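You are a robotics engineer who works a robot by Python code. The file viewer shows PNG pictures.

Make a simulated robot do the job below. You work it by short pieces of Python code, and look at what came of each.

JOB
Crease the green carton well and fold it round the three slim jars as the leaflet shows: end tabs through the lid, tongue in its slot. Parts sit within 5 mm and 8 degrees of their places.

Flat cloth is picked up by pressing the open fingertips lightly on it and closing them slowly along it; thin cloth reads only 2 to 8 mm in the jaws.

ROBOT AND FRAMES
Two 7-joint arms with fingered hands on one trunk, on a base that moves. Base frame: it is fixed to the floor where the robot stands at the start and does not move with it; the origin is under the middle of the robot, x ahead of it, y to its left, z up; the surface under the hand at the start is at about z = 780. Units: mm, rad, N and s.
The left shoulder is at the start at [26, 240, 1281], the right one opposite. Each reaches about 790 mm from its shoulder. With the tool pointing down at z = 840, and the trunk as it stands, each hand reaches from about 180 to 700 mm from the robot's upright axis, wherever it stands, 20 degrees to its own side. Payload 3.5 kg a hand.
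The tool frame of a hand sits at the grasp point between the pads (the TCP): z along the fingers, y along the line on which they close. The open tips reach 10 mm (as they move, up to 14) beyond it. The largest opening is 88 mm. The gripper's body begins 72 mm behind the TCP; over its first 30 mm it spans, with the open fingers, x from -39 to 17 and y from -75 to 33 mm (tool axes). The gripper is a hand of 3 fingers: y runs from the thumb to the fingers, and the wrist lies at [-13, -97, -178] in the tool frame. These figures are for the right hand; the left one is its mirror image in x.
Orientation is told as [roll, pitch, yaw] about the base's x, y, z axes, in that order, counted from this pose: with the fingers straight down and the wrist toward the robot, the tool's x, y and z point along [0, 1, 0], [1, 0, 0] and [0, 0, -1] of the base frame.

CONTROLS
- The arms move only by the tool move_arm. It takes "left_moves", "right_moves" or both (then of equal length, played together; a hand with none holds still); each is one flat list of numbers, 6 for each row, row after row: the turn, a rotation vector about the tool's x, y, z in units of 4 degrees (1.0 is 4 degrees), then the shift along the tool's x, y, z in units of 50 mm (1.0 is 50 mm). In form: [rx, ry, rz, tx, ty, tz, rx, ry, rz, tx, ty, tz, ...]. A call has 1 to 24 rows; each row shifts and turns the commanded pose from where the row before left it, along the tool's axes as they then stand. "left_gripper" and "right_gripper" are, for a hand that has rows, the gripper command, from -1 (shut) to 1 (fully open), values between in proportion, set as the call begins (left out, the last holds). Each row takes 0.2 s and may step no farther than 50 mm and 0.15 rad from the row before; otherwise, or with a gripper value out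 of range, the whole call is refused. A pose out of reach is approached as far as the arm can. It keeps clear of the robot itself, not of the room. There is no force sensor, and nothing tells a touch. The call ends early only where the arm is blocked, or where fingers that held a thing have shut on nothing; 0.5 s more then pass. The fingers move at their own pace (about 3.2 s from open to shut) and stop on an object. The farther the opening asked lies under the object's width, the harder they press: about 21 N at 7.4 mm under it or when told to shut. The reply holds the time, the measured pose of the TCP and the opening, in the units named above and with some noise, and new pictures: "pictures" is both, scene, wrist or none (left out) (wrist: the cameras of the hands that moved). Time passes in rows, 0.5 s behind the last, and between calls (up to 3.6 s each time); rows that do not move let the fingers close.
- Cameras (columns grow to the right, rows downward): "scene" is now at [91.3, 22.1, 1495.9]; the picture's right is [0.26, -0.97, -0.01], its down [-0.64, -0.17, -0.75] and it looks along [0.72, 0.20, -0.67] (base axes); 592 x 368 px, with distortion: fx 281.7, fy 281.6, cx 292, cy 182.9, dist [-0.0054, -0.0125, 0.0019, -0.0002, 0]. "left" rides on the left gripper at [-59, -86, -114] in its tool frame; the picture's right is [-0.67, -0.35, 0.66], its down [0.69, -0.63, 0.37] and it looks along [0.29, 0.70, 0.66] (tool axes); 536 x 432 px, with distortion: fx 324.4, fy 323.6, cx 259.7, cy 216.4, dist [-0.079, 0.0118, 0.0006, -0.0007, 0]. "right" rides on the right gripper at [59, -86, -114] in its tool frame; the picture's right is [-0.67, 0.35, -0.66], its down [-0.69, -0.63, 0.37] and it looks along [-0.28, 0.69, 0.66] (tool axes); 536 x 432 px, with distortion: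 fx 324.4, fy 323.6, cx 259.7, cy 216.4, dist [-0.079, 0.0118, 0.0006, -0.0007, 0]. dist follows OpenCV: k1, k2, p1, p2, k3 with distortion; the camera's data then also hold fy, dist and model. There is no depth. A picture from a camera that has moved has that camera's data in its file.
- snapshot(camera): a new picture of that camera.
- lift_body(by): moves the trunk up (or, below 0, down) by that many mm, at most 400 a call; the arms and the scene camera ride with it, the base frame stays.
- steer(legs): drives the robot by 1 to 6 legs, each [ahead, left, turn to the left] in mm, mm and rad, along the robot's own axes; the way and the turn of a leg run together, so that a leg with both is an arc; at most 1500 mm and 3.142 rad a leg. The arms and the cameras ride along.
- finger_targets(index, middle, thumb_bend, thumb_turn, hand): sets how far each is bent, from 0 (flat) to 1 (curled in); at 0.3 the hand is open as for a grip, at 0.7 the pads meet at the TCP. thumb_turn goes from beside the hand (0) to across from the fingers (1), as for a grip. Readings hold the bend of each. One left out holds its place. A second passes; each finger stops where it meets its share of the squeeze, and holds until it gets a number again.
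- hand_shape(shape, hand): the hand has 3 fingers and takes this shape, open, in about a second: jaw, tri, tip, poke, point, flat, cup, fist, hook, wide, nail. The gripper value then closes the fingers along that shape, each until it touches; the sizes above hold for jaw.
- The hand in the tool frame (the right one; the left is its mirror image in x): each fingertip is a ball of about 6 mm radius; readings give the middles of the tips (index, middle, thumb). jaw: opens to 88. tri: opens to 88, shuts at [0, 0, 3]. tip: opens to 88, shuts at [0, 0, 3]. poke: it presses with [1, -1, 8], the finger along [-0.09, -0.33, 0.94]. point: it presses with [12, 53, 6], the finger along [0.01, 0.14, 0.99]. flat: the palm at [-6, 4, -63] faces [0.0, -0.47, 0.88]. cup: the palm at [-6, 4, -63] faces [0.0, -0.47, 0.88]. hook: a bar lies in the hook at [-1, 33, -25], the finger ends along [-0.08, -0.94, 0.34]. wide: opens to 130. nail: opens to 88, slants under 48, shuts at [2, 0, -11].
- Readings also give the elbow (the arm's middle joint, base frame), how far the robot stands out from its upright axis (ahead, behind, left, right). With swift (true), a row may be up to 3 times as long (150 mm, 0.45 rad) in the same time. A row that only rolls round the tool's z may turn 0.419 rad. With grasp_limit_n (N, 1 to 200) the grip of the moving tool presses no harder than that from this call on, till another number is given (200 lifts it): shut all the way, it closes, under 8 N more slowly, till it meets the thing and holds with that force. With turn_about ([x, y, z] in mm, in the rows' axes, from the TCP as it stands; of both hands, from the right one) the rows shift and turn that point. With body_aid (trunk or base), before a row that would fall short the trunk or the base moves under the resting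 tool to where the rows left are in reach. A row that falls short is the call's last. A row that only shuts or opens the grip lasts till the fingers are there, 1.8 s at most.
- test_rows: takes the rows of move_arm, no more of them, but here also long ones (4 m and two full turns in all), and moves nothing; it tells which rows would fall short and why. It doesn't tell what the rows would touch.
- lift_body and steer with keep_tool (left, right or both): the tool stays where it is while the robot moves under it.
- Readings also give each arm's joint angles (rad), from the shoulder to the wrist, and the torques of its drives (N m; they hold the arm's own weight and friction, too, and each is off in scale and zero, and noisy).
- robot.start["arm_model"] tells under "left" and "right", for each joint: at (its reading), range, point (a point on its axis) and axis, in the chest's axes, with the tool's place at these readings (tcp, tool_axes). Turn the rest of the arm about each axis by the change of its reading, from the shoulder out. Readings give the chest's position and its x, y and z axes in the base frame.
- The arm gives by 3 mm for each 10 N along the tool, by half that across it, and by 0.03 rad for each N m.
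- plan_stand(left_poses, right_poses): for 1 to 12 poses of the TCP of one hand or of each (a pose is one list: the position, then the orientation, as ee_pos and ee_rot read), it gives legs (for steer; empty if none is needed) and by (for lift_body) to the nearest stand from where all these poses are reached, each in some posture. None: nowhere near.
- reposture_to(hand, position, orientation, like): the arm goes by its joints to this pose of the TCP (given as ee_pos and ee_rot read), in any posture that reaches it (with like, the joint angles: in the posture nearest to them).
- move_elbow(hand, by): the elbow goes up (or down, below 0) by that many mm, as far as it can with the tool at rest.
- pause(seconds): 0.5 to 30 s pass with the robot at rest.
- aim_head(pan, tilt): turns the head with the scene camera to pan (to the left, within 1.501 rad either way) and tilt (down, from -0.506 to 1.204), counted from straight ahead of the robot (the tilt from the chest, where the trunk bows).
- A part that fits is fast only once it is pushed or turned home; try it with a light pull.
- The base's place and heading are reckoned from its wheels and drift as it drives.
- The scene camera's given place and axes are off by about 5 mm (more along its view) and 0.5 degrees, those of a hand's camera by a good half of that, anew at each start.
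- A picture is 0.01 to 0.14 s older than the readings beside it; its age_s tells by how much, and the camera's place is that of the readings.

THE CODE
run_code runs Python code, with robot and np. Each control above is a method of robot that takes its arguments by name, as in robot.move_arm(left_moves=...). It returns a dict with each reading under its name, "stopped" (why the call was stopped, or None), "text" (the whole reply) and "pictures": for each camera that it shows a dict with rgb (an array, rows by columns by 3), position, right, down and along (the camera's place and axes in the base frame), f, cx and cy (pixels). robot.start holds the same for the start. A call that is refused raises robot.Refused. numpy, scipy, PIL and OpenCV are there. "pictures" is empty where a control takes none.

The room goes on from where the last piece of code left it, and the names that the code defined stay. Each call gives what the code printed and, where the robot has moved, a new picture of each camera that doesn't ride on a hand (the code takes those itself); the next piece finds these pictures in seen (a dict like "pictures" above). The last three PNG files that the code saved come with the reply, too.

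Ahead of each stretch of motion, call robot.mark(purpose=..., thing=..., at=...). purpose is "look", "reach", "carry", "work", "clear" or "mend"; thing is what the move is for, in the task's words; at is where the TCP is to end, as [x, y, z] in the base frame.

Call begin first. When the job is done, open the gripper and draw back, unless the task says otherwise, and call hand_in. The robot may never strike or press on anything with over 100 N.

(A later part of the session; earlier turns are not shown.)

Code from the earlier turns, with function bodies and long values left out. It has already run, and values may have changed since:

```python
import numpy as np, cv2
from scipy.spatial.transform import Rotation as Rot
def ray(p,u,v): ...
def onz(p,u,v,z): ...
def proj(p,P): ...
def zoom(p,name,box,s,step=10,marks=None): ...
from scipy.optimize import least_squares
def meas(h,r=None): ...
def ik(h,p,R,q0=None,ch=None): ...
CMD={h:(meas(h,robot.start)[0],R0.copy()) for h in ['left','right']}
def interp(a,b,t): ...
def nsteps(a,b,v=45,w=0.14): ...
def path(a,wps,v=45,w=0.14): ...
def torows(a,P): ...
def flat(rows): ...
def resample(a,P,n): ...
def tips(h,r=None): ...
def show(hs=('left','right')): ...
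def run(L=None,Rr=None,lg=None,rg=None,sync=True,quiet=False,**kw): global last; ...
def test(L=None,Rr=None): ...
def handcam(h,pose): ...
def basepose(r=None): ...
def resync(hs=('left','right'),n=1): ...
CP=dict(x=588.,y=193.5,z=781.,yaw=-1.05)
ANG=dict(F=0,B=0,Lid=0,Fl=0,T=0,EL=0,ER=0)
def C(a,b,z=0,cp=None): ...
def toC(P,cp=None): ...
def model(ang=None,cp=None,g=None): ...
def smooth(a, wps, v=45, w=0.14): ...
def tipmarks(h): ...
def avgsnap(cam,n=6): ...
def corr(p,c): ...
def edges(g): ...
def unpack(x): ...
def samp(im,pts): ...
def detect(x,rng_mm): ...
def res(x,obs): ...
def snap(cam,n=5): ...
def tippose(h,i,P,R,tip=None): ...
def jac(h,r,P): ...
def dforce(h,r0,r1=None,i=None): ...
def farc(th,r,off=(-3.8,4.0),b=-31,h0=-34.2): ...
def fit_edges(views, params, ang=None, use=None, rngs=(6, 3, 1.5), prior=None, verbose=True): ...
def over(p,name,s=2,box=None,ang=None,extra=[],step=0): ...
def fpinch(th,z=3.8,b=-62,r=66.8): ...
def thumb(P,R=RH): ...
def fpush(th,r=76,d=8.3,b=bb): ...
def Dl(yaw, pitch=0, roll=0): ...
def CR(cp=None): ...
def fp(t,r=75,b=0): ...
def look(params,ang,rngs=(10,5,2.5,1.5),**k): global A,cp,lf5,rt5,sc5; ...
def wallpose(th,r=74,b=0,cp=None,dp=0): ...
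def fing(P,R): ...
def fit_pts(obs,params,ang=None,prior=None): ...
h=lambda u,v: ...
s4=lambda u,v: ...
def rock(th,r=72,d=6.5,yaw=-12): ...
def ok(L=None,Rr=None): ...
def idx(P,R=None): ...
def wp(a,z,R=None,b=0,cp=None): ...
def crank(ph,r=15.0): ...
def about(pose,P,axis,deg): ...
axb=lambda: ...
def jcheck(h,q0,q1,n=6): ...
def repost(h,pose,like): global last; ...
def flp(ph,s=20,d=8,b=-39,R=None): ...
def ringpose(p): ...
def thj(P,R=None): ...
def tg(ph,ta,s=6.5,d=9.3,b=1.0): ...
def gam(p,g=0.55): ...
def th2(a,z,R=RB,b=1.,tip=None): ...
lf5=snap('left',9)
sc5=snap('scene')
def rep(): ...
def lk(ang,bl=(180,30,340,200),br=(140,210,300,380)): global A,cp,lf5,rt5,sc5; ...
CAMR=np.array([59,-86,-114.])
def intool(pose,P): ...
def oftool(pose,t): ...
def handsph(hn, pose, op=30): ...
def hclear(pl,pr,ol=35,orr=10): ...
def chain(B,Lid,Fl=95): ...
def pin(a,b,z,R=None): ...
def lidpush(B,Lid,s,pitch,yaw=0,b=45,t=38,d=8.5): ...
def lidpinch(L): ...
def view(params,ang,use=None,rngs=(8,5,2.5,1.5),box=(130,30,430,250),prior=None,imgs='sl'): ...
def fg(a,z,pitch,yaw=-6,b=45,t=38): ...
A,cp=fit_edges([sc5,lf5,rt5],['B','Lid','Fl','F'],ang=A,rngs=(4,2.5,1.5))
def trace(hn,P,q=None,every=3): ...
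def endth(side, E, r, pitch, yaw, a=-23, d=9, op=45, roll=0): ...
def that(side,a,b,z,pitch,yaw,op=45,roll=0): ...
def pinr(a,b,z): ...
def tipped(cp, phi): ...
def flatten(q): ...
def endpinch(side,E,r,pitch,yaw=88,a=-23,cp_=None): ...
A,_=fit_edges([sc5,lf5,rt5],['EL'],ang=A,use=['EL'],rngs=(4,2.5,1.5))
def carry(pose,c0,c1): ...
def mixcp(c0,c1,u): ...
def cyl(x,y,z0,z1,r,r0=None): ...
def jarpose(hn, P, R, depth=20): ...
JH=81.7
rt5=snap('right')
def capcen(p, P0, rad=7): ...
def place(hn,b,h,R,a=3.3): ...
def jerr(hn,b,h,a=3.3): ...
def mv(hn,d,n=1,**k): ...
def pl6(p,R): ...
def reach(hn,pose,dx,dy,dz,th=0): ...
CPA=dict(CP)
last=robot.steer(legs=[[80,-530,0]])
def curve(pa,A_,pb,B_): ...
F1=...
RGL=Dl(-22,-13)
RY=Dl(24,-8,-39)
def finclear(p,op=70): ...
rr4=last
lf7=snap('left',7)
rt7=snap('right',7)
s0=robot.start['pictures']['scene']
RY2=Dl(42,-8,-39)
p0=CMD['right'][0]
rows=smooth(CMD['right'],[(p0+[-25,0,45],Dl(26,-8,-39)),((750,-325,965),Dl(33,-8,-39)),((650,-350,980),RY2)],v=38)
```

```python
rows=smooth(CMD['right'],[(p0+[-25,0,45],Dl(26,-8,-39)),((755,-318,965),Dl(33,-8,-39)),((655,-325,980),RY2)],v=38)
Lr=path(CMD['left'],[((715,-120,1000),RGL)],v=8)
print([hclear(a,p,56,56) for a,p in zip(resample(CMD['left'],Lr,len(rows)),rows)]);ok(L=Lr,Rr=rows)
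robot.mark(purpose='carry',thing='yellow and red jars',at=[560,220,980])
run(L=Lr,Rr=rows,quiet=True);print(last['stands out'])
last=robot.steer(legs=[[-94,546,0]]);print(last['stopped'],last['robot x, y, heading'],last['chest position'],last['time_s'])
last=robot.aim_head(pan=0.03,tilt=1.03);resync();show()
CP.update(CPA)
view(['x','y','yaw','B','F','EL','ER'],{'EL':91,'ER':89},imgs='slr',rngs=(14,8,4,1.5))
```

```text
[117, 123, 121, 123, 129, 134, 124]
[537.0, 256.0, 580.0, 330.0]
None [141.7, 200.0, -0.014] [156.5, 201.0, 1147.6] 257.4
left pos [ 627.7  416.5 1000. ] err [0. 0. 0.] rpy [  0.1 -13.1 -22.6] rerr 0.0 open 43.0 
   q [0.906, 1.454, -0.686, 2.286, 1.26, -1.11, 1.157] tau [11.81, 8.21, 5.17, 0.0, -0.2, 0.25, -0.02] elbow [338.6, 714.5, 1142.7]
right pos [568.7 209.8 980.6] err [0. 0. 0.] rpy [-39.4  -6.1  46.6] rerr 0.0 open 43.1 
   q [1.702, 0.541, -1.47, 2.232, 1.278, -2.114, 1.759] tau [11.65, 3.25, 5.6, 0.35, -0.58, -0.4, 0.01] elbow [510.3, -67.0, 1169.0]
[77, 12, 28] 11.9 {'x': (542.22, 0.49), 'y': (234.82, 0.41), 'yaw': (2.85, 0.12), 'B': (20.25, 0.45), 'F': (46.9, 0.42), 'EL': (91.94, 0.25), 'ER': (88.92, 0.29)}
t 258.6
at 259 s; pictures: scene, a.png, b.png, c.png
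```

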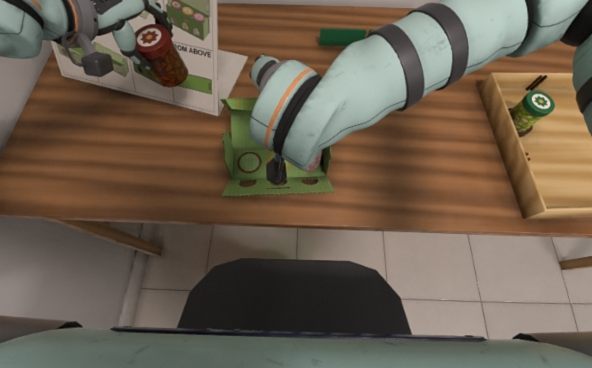

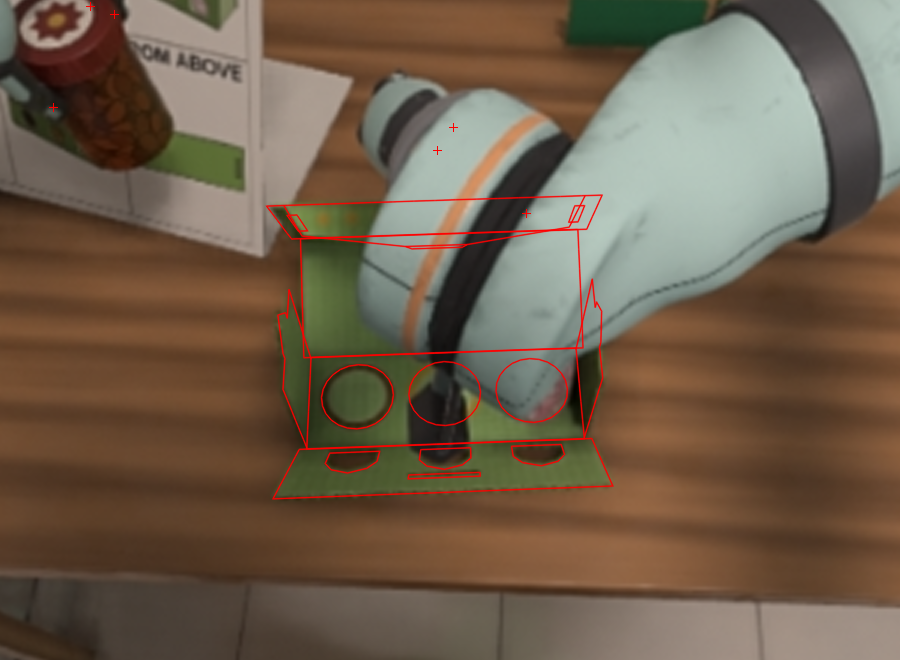

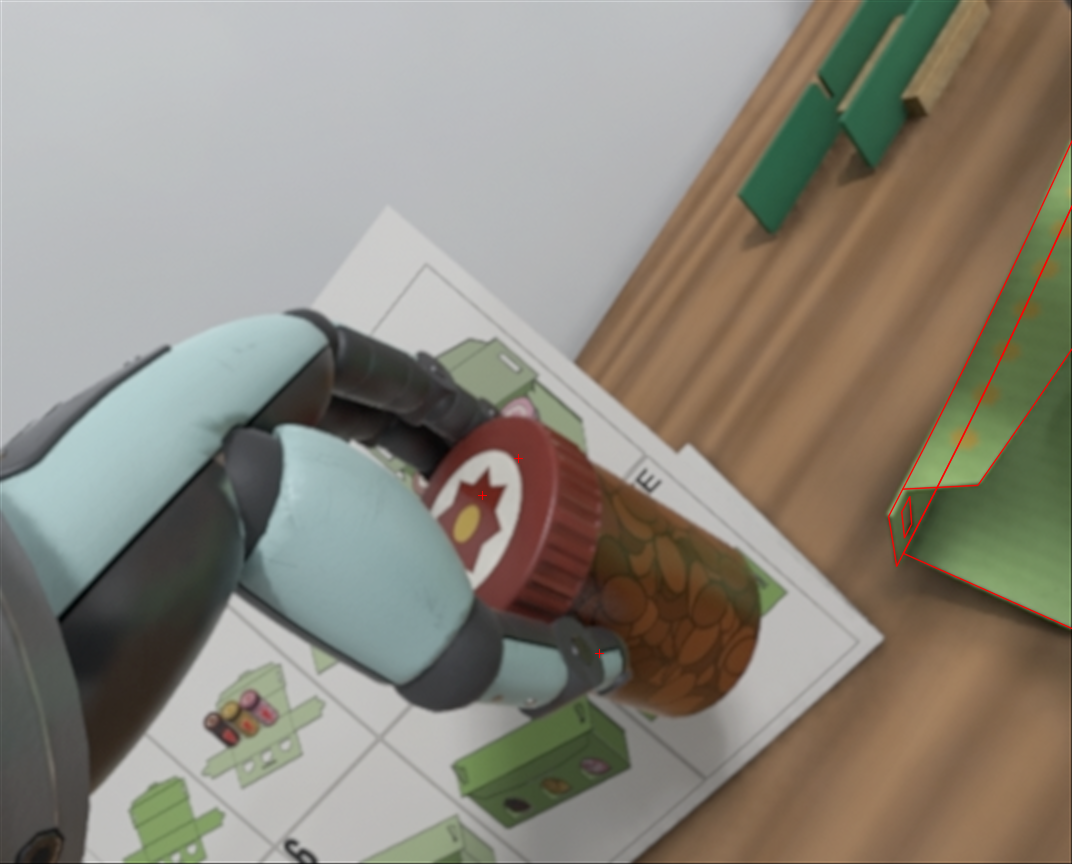

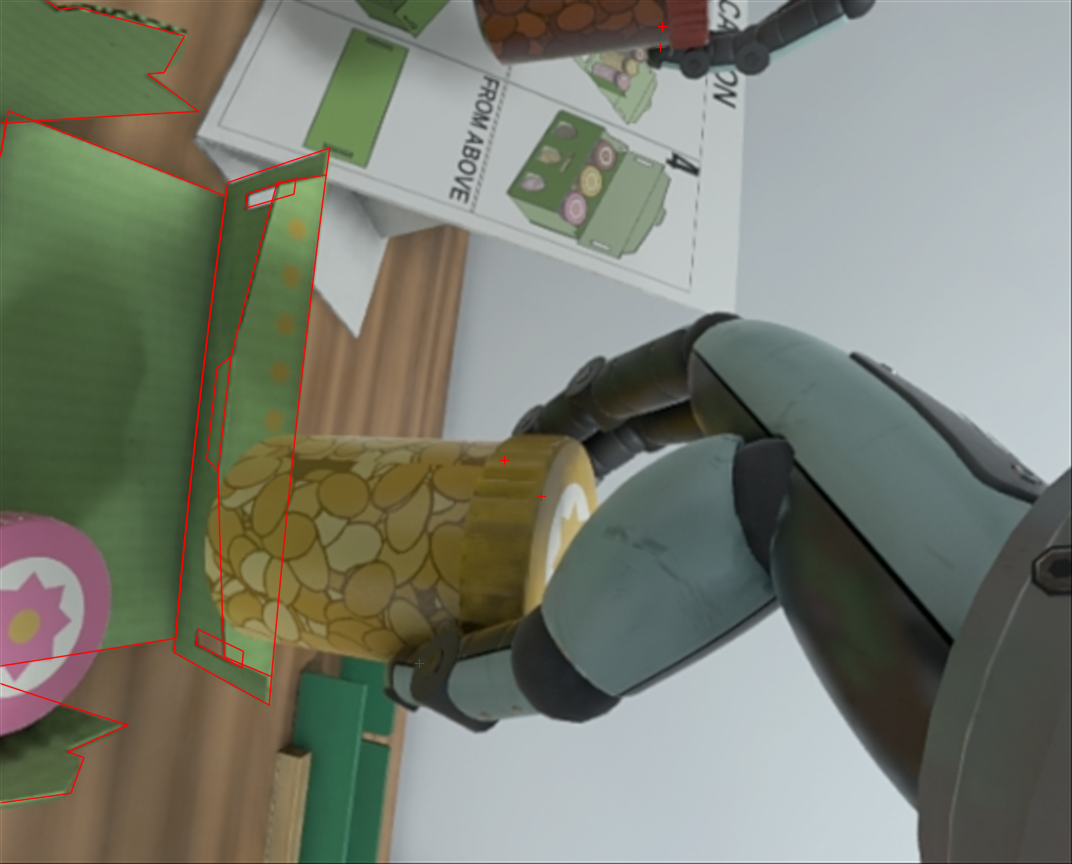

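```python
CP.update(cp);ANG.update(B=20.3,F=47,EL=91.9,ER=89)
zoom(gam(rt5,.7),'c.png',(95,205,310,345),5.5,10);zoom(gam(lf5,.7),'b.png',(200,195,395,365),5.5,10);zoom(gam(sc5,.7),'a.png',(125,15,200,95),12,10);
```

```text
at 259 s; pictures: c.png, b.png, a.png
```

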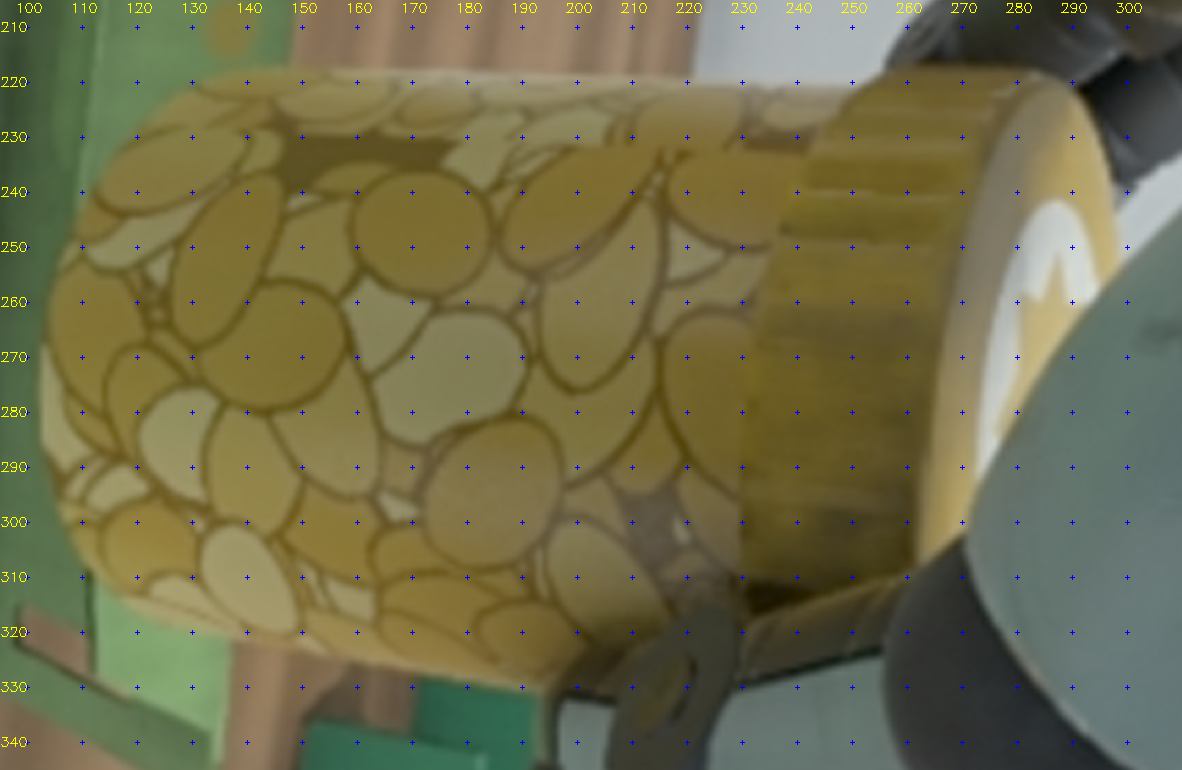

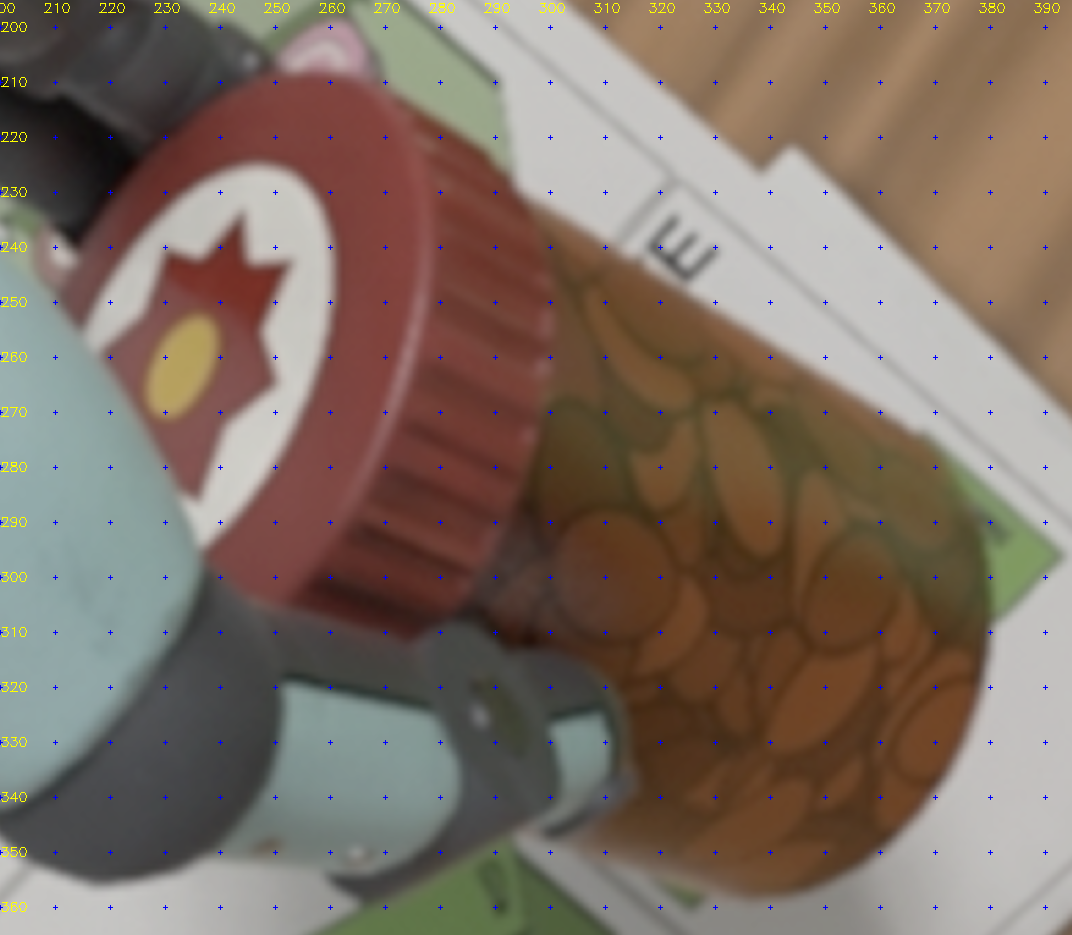

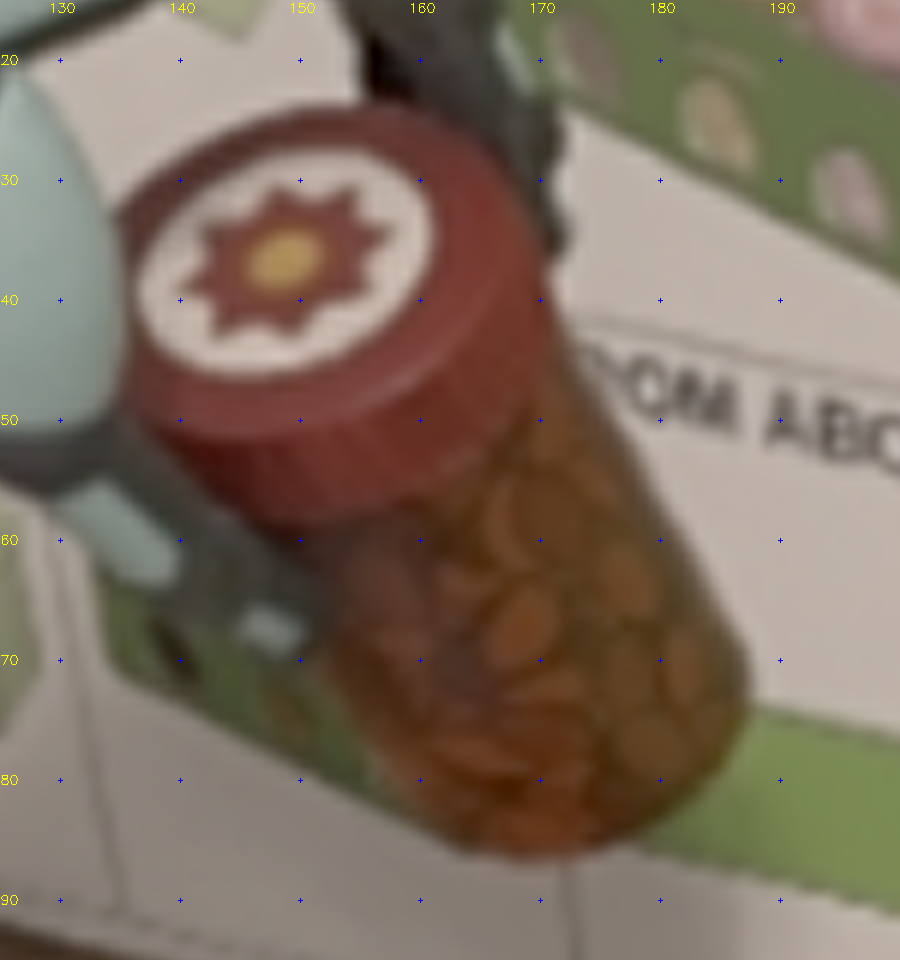

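```python
JD=dict(rd=17.8,rc=27.5,hc=15.,rb=26.,hb=79.,rs=26.5)
def jframe(x):
    ax=Rot.from_rotvec([np.radians(x[3]),np.radians(x[4]),0]).as_matrix();return np.array(x[:3]),ax
def jcirc(x,kind,J,n=400):
    T,Q=jframe(x);r,d={'disc':(J['rd'],0),'rim':(J['rc'],1.2),'low':(J['rc'],J['hc']),'bot':(J['rb'],J['hb'])}[kind];t=np.linspace(0,2*np.pi,n)
    return T+np.c_[r*np.cos(t),r*np.sin(t),-d+0*t]@Q.T
def jres(x,obs,J):
    out=[];T,Q=jframe(x)
    for p,kind,U in obs:
        U=np.array(U,float)
        if kind=='cen': out+=list(2*(proj(p,T)[0]-U))
        elif kind=='side':
            for u in U:
                d=ray(p,*u);n=np.cross(d,Q[:,2]);n/=np.linalg.norm(n);out.append((abs(n@(T-p['position']))-J['rs'])*p['f']/np.linalg.norm(T-40*Q[:,2]-p['position']))
        else:
            c=proj(p,jcirc(x,kind,J))
            for u in U:
                k=int(np.argmin(((c[:-1]-u)**2).sum(1)));t=c[k+1]-c[k];out.append(float(t[0]*(u-c[k])[1]-t[1]*(u-c[k])[0])/np.linalg.norm(t))
    return np.array(out)
oR=[(lf5,'cen',(233,262)),(sc5,'cen',(148.6,36.6)),(lf5,'disc',[(247,224.7),(261,245),(255,270),(245,286),(230,234),(220,247)]),(lf5,'rim',[(257,208),(240,215),(222,233),(278.5,245),(273,270),(262,292)]),(lf5,'low',[(300.5,255),(296,278),(287,299)]),(lf5,'bot',[(377,287),(380,308),(375,332),(360,351),(340,358.3)]),(lf5,'side',[(305,236.5),(335,255),(365,273),(305,349.5),(322,354.5)]),
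    (sc5,'disc',[(152,27.2),(161,34),(156,42.5),(146,46.2),(136.6,39),(142,30.5)]),(sc5,'bot',[(187.4,73),(183,81),(171,86.8)]),(sc5,'side',[(176,50),(184,64),(154,73.5),(159,81.5)]),(rt5,'side',[(265,29.7),(290,27),(315,24)]),(rt5,'bot',[(237.5,5),(243,20)])]
oY=[(rt5,'disc',[(287,241.3),(293.5,252),(279,251),(275,268),(273,288)]),(rt5,'rim',[(289,220.5),(295,232),(297.8,245),(274,232),(268,255),(264,280),(262,302)]),(rt5,'low',[(248,223),(238.5,240),(232.5,260),(230,280),(229.7,303)]),(rt5,'bot',[(126,223),(112,239),(104,260),(102,280),(106,299),(114,313)]),(rt5,'side',[(155,217.8),(190,219),(235,220.8),(140,321.5),(165,325.7),(190,330)])]
ks=list(JD);j0=np.array([JD[k] for k in ks])
x0=np.r_[meas('left')[0]+[0,0,17],0,0,meas('right')[0]+[0,0,19],0,0,j0]
s=least_squares(lambda x:np.r_[jres(x[:5],oR,dict(zip(ks,x[10:]))),jres(x[5:10],oY,dict(zip(ks,x[10:]))),(x[10:]-j0)/2],x0,loss='soft_l1',diff_step=1e-5)
JD=dict(zip(ks,s.x[10:]));xR,xY=s.x[:5],s.x[5:10];print(JD,'\n',xR,xY,np.abs(s.fun).mean(),np.sqrt(np.diag(np.linalg.inv(s.jac.T@s.jac)))[:10])
JT={'left':intool(meas('left'),xR[:3]),'right':intool(meas('right'),xY[:3])};JA={'left':meas('left')[1].T@jframe(xR)[1][:,2],'right':meas('right')[1].T@jframe(xY)[1][:,2]};print(JT,JA)
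jm=lambda x:[jcirc(x,k,JD,60) for k in('disc','rim','low','bot')]
zoom(gam(rt5,.7),'c.png',(95,205,310,345),4,0,jm(xY));zoom(gam(lf5,.7),'b.png',(200,195,395,365),4,0,jm(xR));
```

```text
code134:19: RuntimeWarning: invalid value encountered in scalar divide
  k=int(np.argmin(((c[:-1]-u)**2).sum(1)));t=c[k+1]-c[k];out.append(float(t[0]*(u-c[k])[1]-t[1]*(u-c[k])[0])/np.linalg.norm(t))
{'rd': np.float64(18.845328480650746), 'rc': np.float64(28.39205001121635), 'hc': np.float64(14.451082400024559), 'rb': np.float64(27.259221282308328), 'hb': np.float64(79.66615928704013), 'rs': np.float64(26.861054554019514)} 
 [ 630.76  419.91 1017.86   -3.63   -1.28] [ 563.99  208.04 1001.2    -2.77   -5.99] 0.3532348899705926 [0.64 0.24 0.43 0.28 0.56 1.02 0.36 0.34 0.38 0.6 ]
{'left': array([  4.36,   5.51, -17.04]), 'right': array([-11.58,  -2.31, -17.61])} {'left': array([ 0.05,  0.18, -0.98]), 'right': array([-0.54,  0.07, -0.84])}
at 259 s; pictures: c.png, b.png
```

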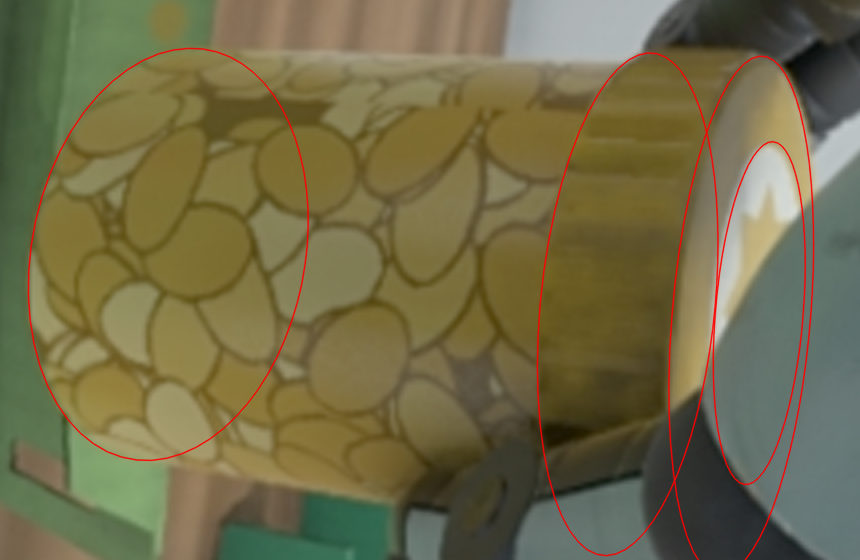

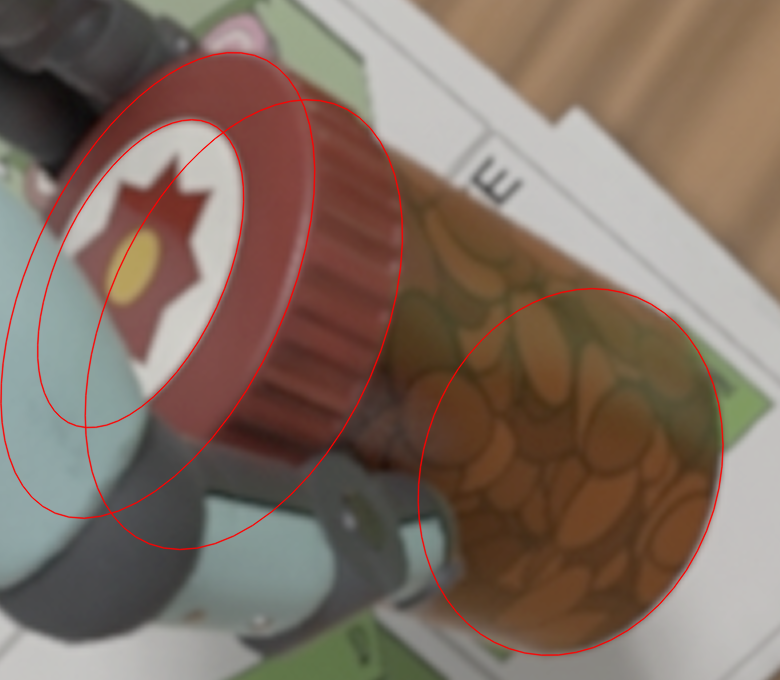

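```python
def upright(hn,R,dyaw=0):
    v=R@JA[hn];n=np.cross(v,[0,0,1.]);return Rot.from_euler('z',dyaw,degrees=True).as_matrix()@Rot.from_rotvec(n/np.linalg.norm(n)*np.arccos(v[2])).as_matrix()@R
RY3=upright('right',CMD['right'][1],-6)
Hv=place('right',3,20,RY3)
rows=smooth(CMD['right'],[place('right',6,100,RY3,a=2),place('right',5,60,RY3,a=2),Hv],v=28)
S_,r_=handsph('right',place('right',0,0,RY3),68);Sc=np.array([toC(s_) for s_ in S_])
dp=np.maximum(np.hypot(Sc[:,0]-3.3,Sc[:,1]+62)-28.4,Sc[:,2]-82)-r_;print('pink gap',dp.min(),'max a',(Sc[:,0]+r_).max(),toC(oftool(Hv,CAMR)),[hclear(CMD['left'],p,56,56) for p in rows])
ok(Rr=rows+[place('right',0,0,RY3)])
robot.mark(purpose='carry',thing='yellow jar',at=[float(v) for v in place('right',0,0,RY3)[0]])
run(Rr=rows);rr5=last
def jarx(hn):
    p=meas(hn);v=p[1]@JA[hn];return np.r_[oftool(p,JT[hn]),np.degrees(-v[1]),np.degrees(v[0])]
view(['x','y','yaw','B','F','EL','ER'],{},imgs='',rngs=(5,3,1.5));CP.update(cp);print(toC(jarx('right')[:3]),jarx('right')[3:])
over(gam(rt5,.7),'c.png',3,(0,80,360,420),ang=A,extra=jm(jarx('right')));
```

```text
pink gap 13.42497838669189 max a 50.59866459897132 [-133.11   39.69  138.06] [110, 108, 122, 131, 140]
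right pos [548.1 239.9 861.3] err [-0.08 -0.56 -0.33] rpy [-32.9  -4.   40. ] rerr 0.23 open 43.0 
   q [1.522, 0.323, -1.639, 2.012, 1.112, -2.072, 1.925] tau [11.04, 2.77, 5.06, 1.12, -0.52, -0.44, -0.02] elbow [506.0, -24.0, 1093.3]
[36, 11, 36] 20.1 {'x': (541.31, 0.45), 'y': (234.66, 0.36), 'yaw': (2.71, 0.09), 'B': (19.5, 0.61), 'F': (48.09, 0.24), 'EL': (92.42, 0.22), 'ER': (89.0, 20.0)}
t 260.1
[  4.12   2.49 101.36] [0.2  0.08]
at 260 s; pictures: scene, c.png
```

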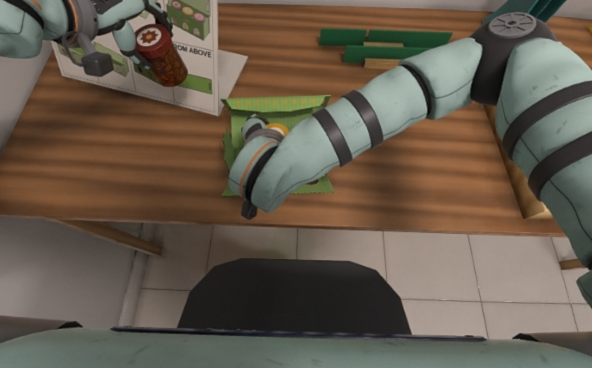

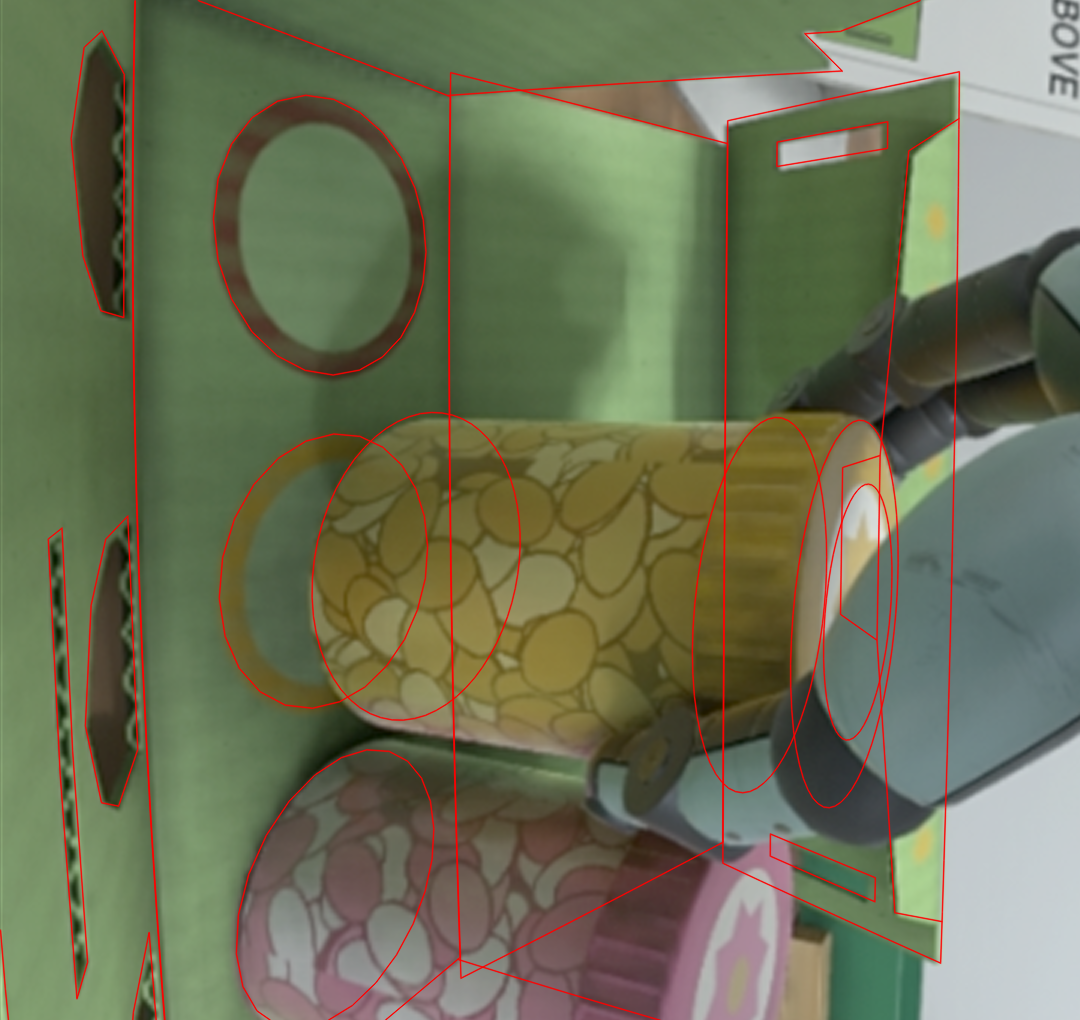

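```python
mv('right',jerr('right',0.6,5),2);print(jerr('right',0.6,5))
e_=jerr('right',0.6,-0.8);e_[:2]*=0.5;mv('right',e_,1);print(jerr('right',0.6,0),dforce('right',rr5))
view(['x','y','yaw','B','F','EL'],{},imgs='',rngs=(4,1.5));CP.update(cp);print(toC(jarx('right')[:3]))
over(gam(rt5,.7),'c.png',3,(0,80,360,420),ang=A,extra=jm(np.r_[C(3.3,0,JH),0,0])+jm(np.r_[C(3.3,-62,JH),0,0]));
```

```text
[-0.95 -1.47  0.53]
[ 0.58 -0.24 -0.76] [2.77 0.11 0.27]
[35, 12, 26] 30.1 {'x': (542.11, 0.48), 'y': (234.79, 0.38), 'yaw': (2.69, 0.11), 'B': (20.2, 0.57), 'F': (46.78, 0.17), 'EL': (91.69, 0.3)}
t 262.1
[ 1.93  0.78 82.46]
at 262 s; pictures: scene, c.png
```

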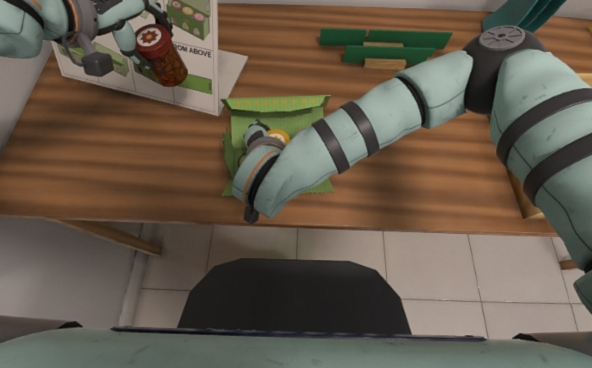

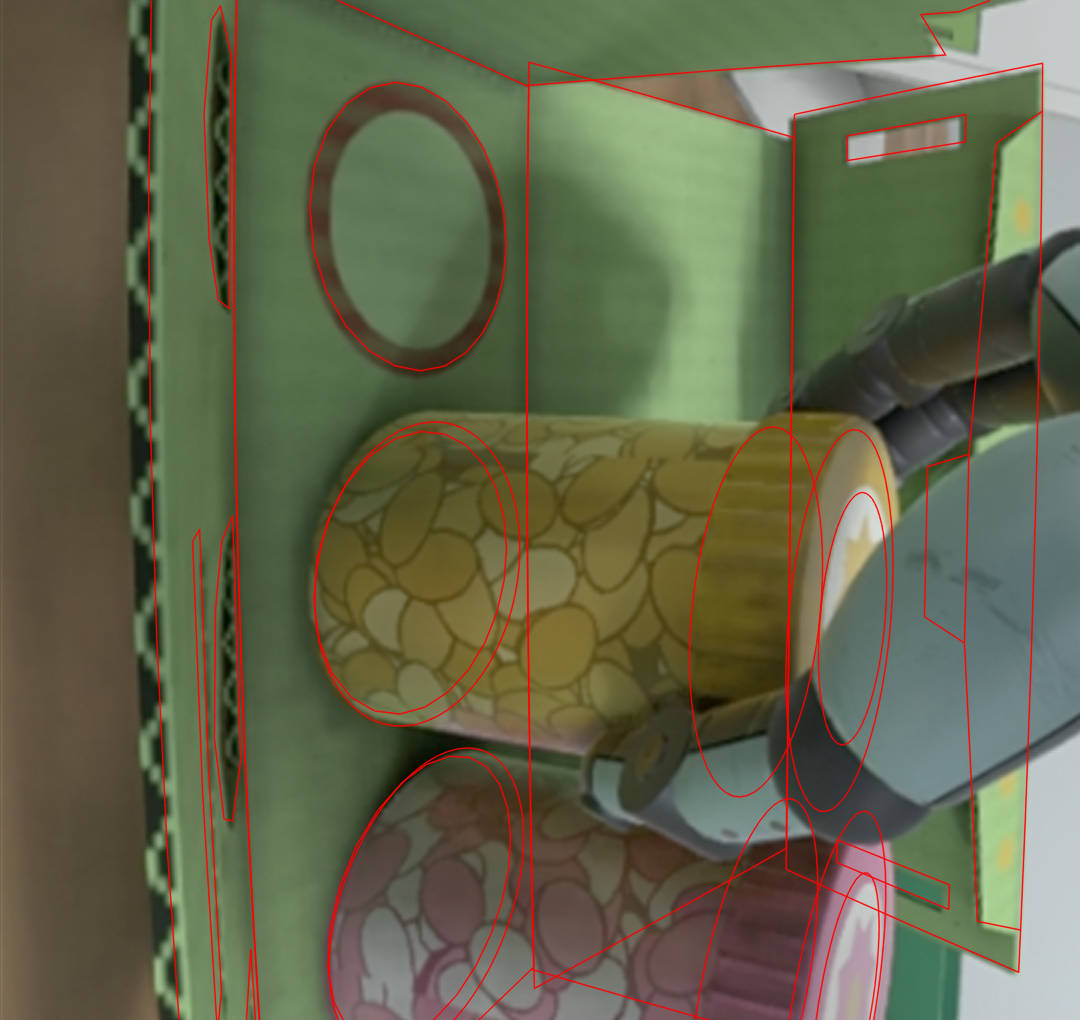

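```python
p0,R_=CMD['right'];zt=R_[:,2]
def RS(pitch,roll=55,tilt=0): return Rot.from_euler('z',CP['yaw'],degrees=True).as_matrix()@Rot.from_euler('y',tilt,degrees=True).as_matrix()@Dl(0,pitch,roll)
park=(C(45,-175,105),RS(10,42))
Rrows=smooth(CMD['right'],[(p0-25*zt+[0,0,12],R_),(p0-35*zt+[0,0,70],R_),(C(15,-80,165),Dl(28,0,-8)),(C(35,-150,150),Dl(12,5,20)),park],v=36)
RL3=upright('left',CMD['left'][1],10)
Hv=place('left',61,20,RL3)
Lrows=smooth(CMD['left'],[place('left',80,135,RL3,a=15),place('left',60,112,RL3),place('left',60,60,RL3),Hv],v=30)
k0=7;Lall=[CMD['left']]*k0+Lrows;Rall=Rrows+[Rrows[-1]]*(len(Lall)-len(Rrows))
print(len(Rrows),len(Lrows),[hclear(a,b,56,66) for a,b in zip(Lall,Rall)]);trace('right',Rrows);trace('left',Lrows)
for p in Lrows: print(toC(oftool(p,JT['left'])).round()-[0,0,JH],end=' ')
ok(Rr=Rrows);test(L=Lall[:24],Rr=Rall[:24])
```

```text
14 9 [136, 124, 102, 116, 149, 181, 201, 192, 187, 184, 181, 185, 200, 205, 199, 197]
0 [ 1.52  0.3  -1.61  2.02  1.17 -2.14  1.95] 0.0 0.11
3 [ 1.62  0.42 -1.43  2.14  1.4  -2.15  1.98] 0.0 0.09
6 [ 1.39  0.85 -1.2   2.27  1.35 -1.76  1.74] 0.0 0.14
9 [ 1.15  1.1  -1.01  2.23  1.35 -1.35  1.59] 0.0 0.14
12 [ 0.94  1.24 -0.99  2.1   1.38 -0.8   1.38] 0.0 0.21
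13 [ 0.85  1.23 -0.98  2.03  1.43 -0.64  1.24] 0.0 0.17
0 [ 0.95  1.39 -0.72  2.37  1.23 -1.28  1.34] 0.0 0.18
3 [ 0.56  0.05 -0.18  2.49  1.24 -2.8   1.37] 0.7 1.11
6 [ 0.31 -0.01 -0.42  2.46  0.61 -2.28  0.98] 0.0 0.18
8 [ 0.22  0.18 -0.52  2.38  0.47 -1.95  0.99] 0.0 0.16
[ 78.  160.  154.3] [ 59.  138.  152.3] [ 41.  116.  147.3] [ 24.   94.  140.3] [ 10.   72.  129.3] [  3.   60.  106.3] [ 3.  60.  77.3] [ 3.  60.  48.3] [ 3.  61.  20.3] every row is in reach
left fingertips at the last pose, as now bent (base frame): [[568.0, 282.0, 866.0], [571.0, 297.0, 866.0], [511.0, 301.0, 856.0]]
right fingertips at the last pose, as now bent (base frame): [[621.0, 72.0, 883.0], [620.0, 62.0, 874.0], [563.0, 59.0, 887.0]]
at 262 s; pictures: scene
```

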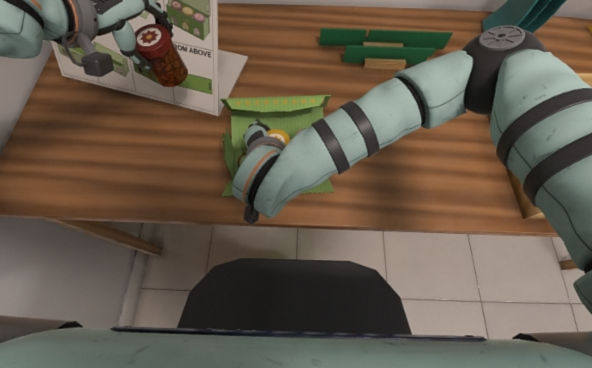

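```python
RL3=upright('left',CMD['left'][1],19)
Hv=place('left',61.5,20,RL3,a=6)
Lrows=smooth(CMD['left'],[place('left',95,125,upright('left',CMD['left'][1],14),a=50),place('left',62,108,RL3,a=28),place('left',61,65,RL3,a=20),Hv],v=30)
k0=6;Lall=[CMD['left']]*k0+Lrows;Rall=Rrows+[Rrows[-1]]*(len(Lall)-len(Rrows))
print([hclear(a,b,56,66) for a,b in zip(Lall,Rall)]);trace('left',Lrows,every=2)
for p in Lrows: print(toC(oftool(p,JT['left'])).round()-[0,0,JH],end=' ')
assert 'every row' in test(L=Lall[:24],Rr=Rall[:24])
robot.mark(purpose='clear',thing='yellow jar',at=[float(v) for v in park[0]])
run(Rr=[CMD['right']],rg=0.5,quiet=True);run(Rr=Rrows[:k0],quiet=True)
robot.mark(purpose='carry',thing='red jar',at=[float(v) for v in place('left',62,0,RL3)[0]])
run(L=Lrows,Rr=Rrows[k0:],sync=False,rg=1);rl5=last
view(['x','y','yaw','B','F','EL','ER'],{},imgs='s',rngs=(4,1.5));CP.update(cp);print(toC(jarx('left')[:3]),jarx('left')[3:])
print('yellow',toC(capcen(sc5,C(3.3,0,JH))[0]),'pink',toC(capcen(sc5,C(3.3,-62,JH))[0]))
JM=lambda:sum([jm(np.r_[C(3.3,b,JH),0,0]) for b in (0,-62)],[])
over(gam(lf5,.7),'b.png',3,(176,80,536,432),ang=A,extra=jm(jarx('left'))+JM());over(gam(rt5,.7),'c.png',2,ang=A);
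```

```text
[136, 124, 102, 116, 149, 181, 163, 146, 133, 126, 127, 156, 184, 201]
0 [ 0.97  1.34 -0.75  2.35  1.2  -1.35  1.4 ] 0.0 0.24
2 [ 1.11  1.09 -0.92  2.42  1.22 -1.85  1.87] 0.0 0.25
4 [ 1.2   0.86 -1.11  2.43  1.33 -2.26  2.34] 0.0 0.23
6 [ 1.09  0.82 -1.23  2.4   1.07 -2.18  2.31] 0.0 0.13
7 [ 1.03  0.81 -1.3   2.38  0.95 -2.14  2.32] 0.0 0.12
[ 84.  155.  148.3] [ 71.  130.  139.3] [ 56.  106.  129.3] [ 42.   81.  120.3] [ 27.   62.  106.3] [22.  61.  77.3] [16.  61.  48.3] [ 6.  62.  20.3] every row is in reach
left fingertips at the last pose, as now bent (base frame): [[572.0, 287.0, 866.0], [573.0, 302.0, 866.0], [513.0, 297.0, 857.0]]
right fingertips at the last pose, as now bent (base frame): [[621.0, 72.0, 883.0], [620.0, 62.0, 874.0], [563.0, 59.0, 887.0]]
left pos [543.2 294.1 864.1] err [ 0.52  0.88 -0.44] rpy [  3.2 -10.5  -4.4] rerr 0.22 open 43.0 
   q [1.009, 0.808, -1.276, 2.393, 0.944, -2.155, 2.299] tau [13.33, 3.63, 3.93, 2.15, -0.39, -0.36, 0.02] elbow [440.8, 595.2, 1015.7]
right pos [594.8  60.8 886.2] err [-0.46 -1.29  0.4 ] rpy [42.3  7.2  9.7] rerr 0.35 open 87.6 
   q [0.771, 1.201, -0.873, 2.047, 1.442, -0.716, 1.239] tau [9.39, 6.59, 5.74, 1.86, 0.06, 0.46, 0.02] elbow [346.7, -296.1, 1062.2]
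[44, 27, 35] 28.1 {'x': (542.54, 0.38), 'y': (235.52, 0.33), 'yaw': (2.79, 0.08), 'B': (20.28, 0.28), 'F': (48.15, 0.26), 'EL': (93.45, 0.66), 'ER': (88.13, 0.23)}
t 268.0
[  6.18  61.59 101.27] [ 0.12 -0.08]
yellow [ 1.89  1.12 81.7 ] pink [  3.44 -61.72  81.7 ]
at 268 s; pictures: scene, a.png, b.png, c.png
```

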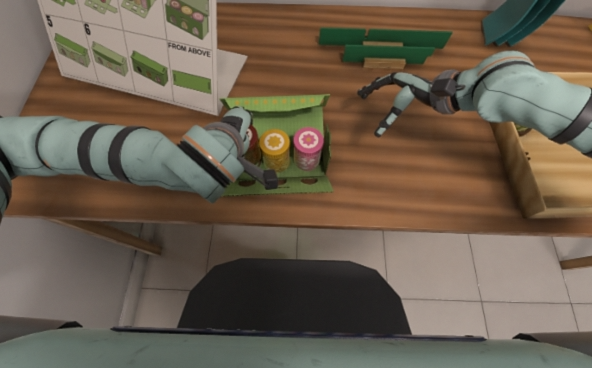

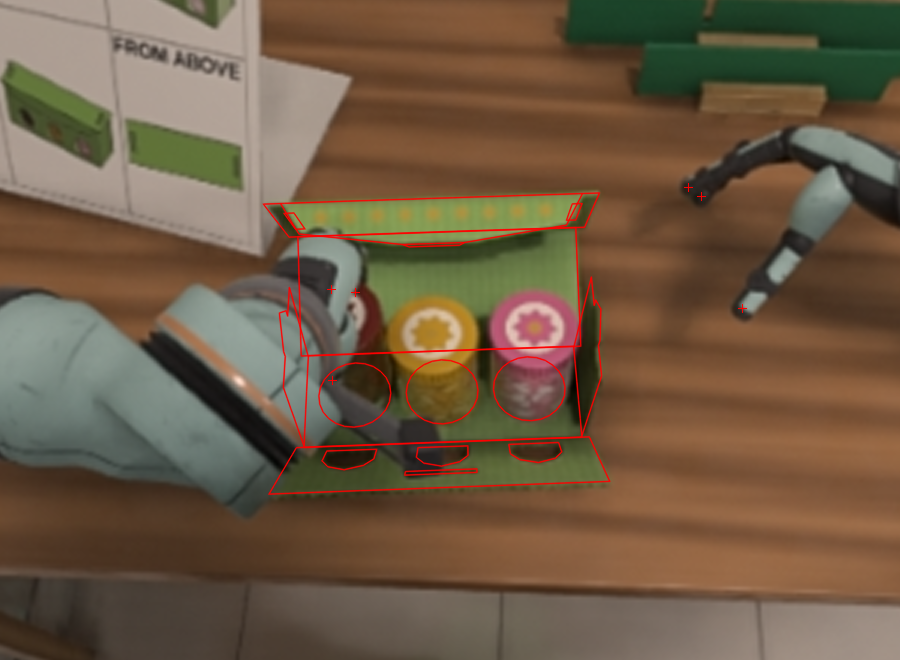

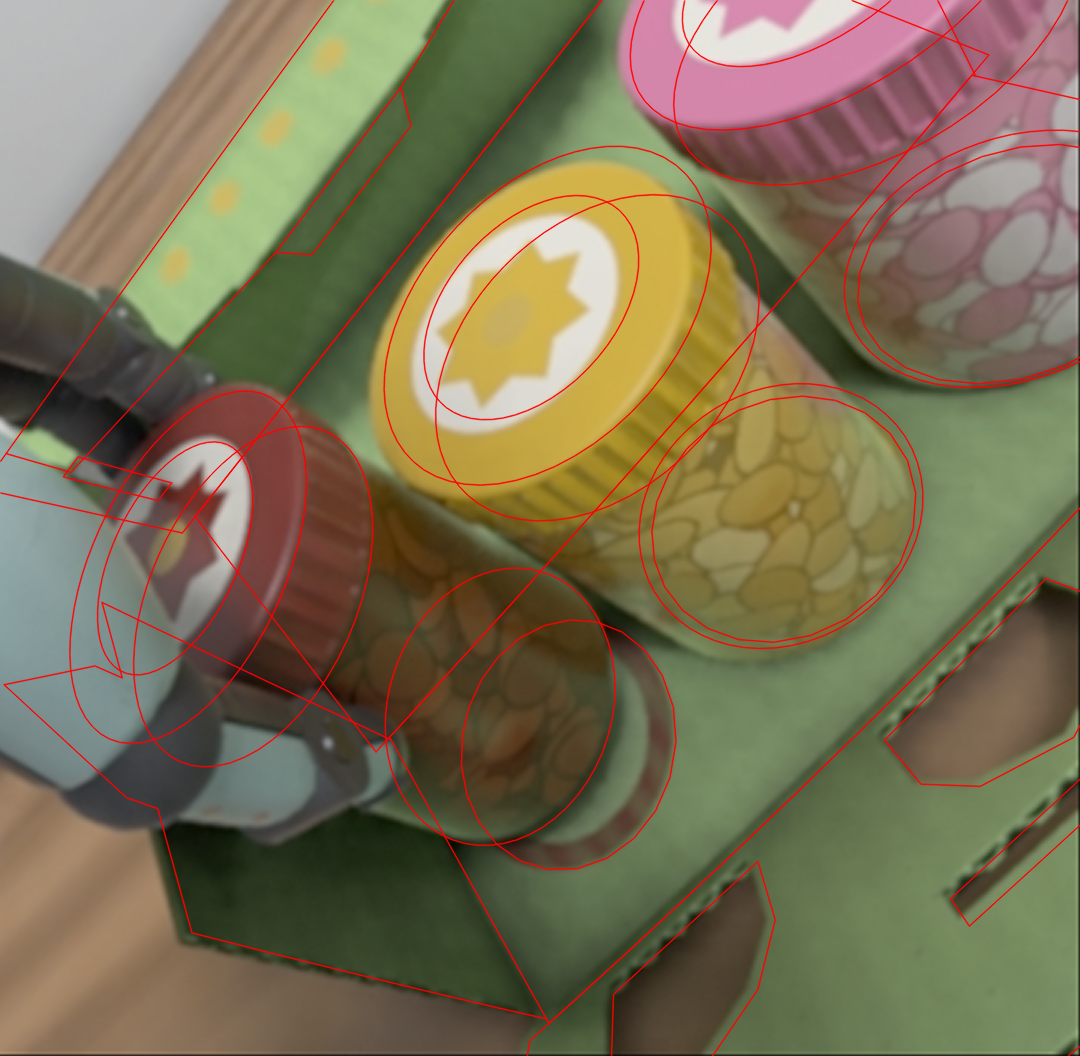

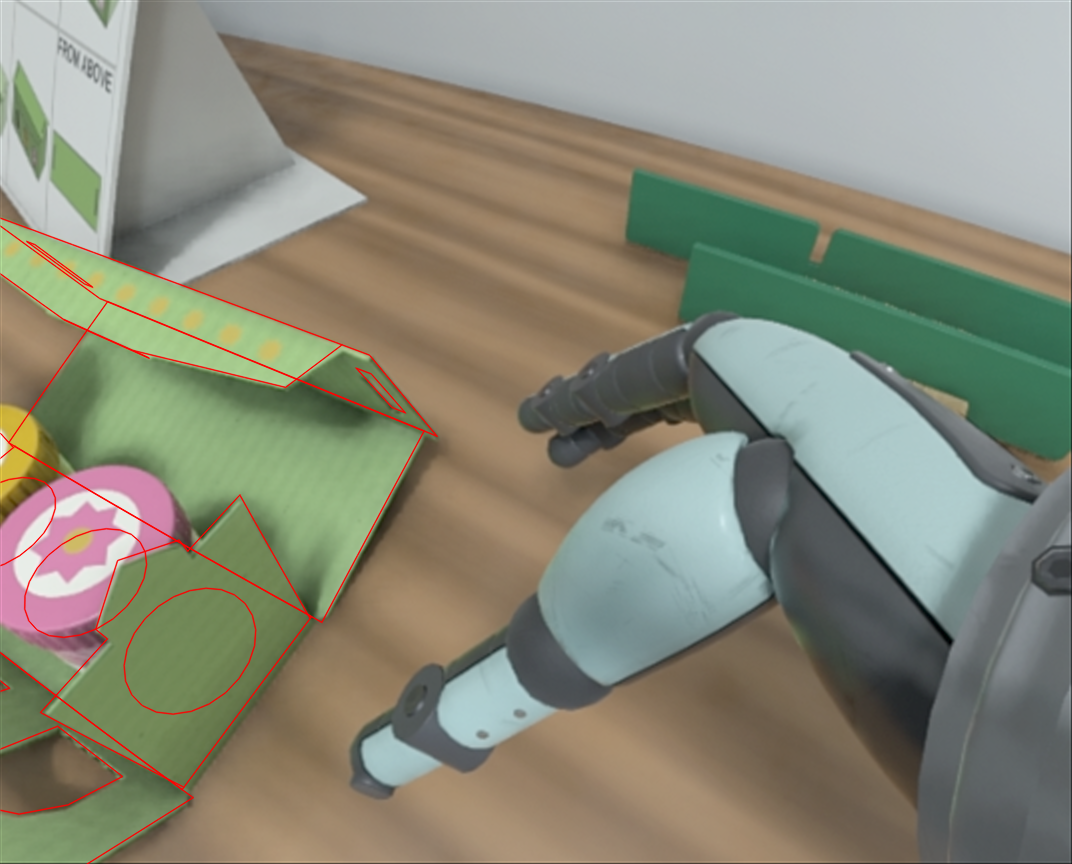

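```python
mv('left',jerr('left',62,5),2);print(jerr('left',62,5))
e_=jerr('left',62,-0.6);e_[:2]*=0.6;mv('left',e_,1);print(jerr('left',62,0),dforce('left',rl5))
view(['x','y','yaw','B','F','EL','ER'],{},imgs='',rngs=(4,1.5));CP.update(cp);print(toC(jarx('left')[:3]))
over(gam(lf5,.7),'b.png',3,(176,80,536,432),ang=A,extra=jm(np.r_[C(3.3,62,JH),0,0])+JM());
```

```text
[ 0.2  -0.53  0.13]
[ 0.5  -1.23  0.13] [0.15 0.76 2.82]
[37, 21, 36] 21.6 {'x': (542.62, 0.38), 'y': (235.8, 0.33), 'yaw': (2.66, 0.1), 'B': (20.44, 0.29), 'F': (47.61, 0.19), 'EL': (91.9, 20.0), 'ER': (88.12, 0.3)}
t 269.5
[ 2.61 62.98 81.57]
at 269 s; pictures: scene, b.png
```

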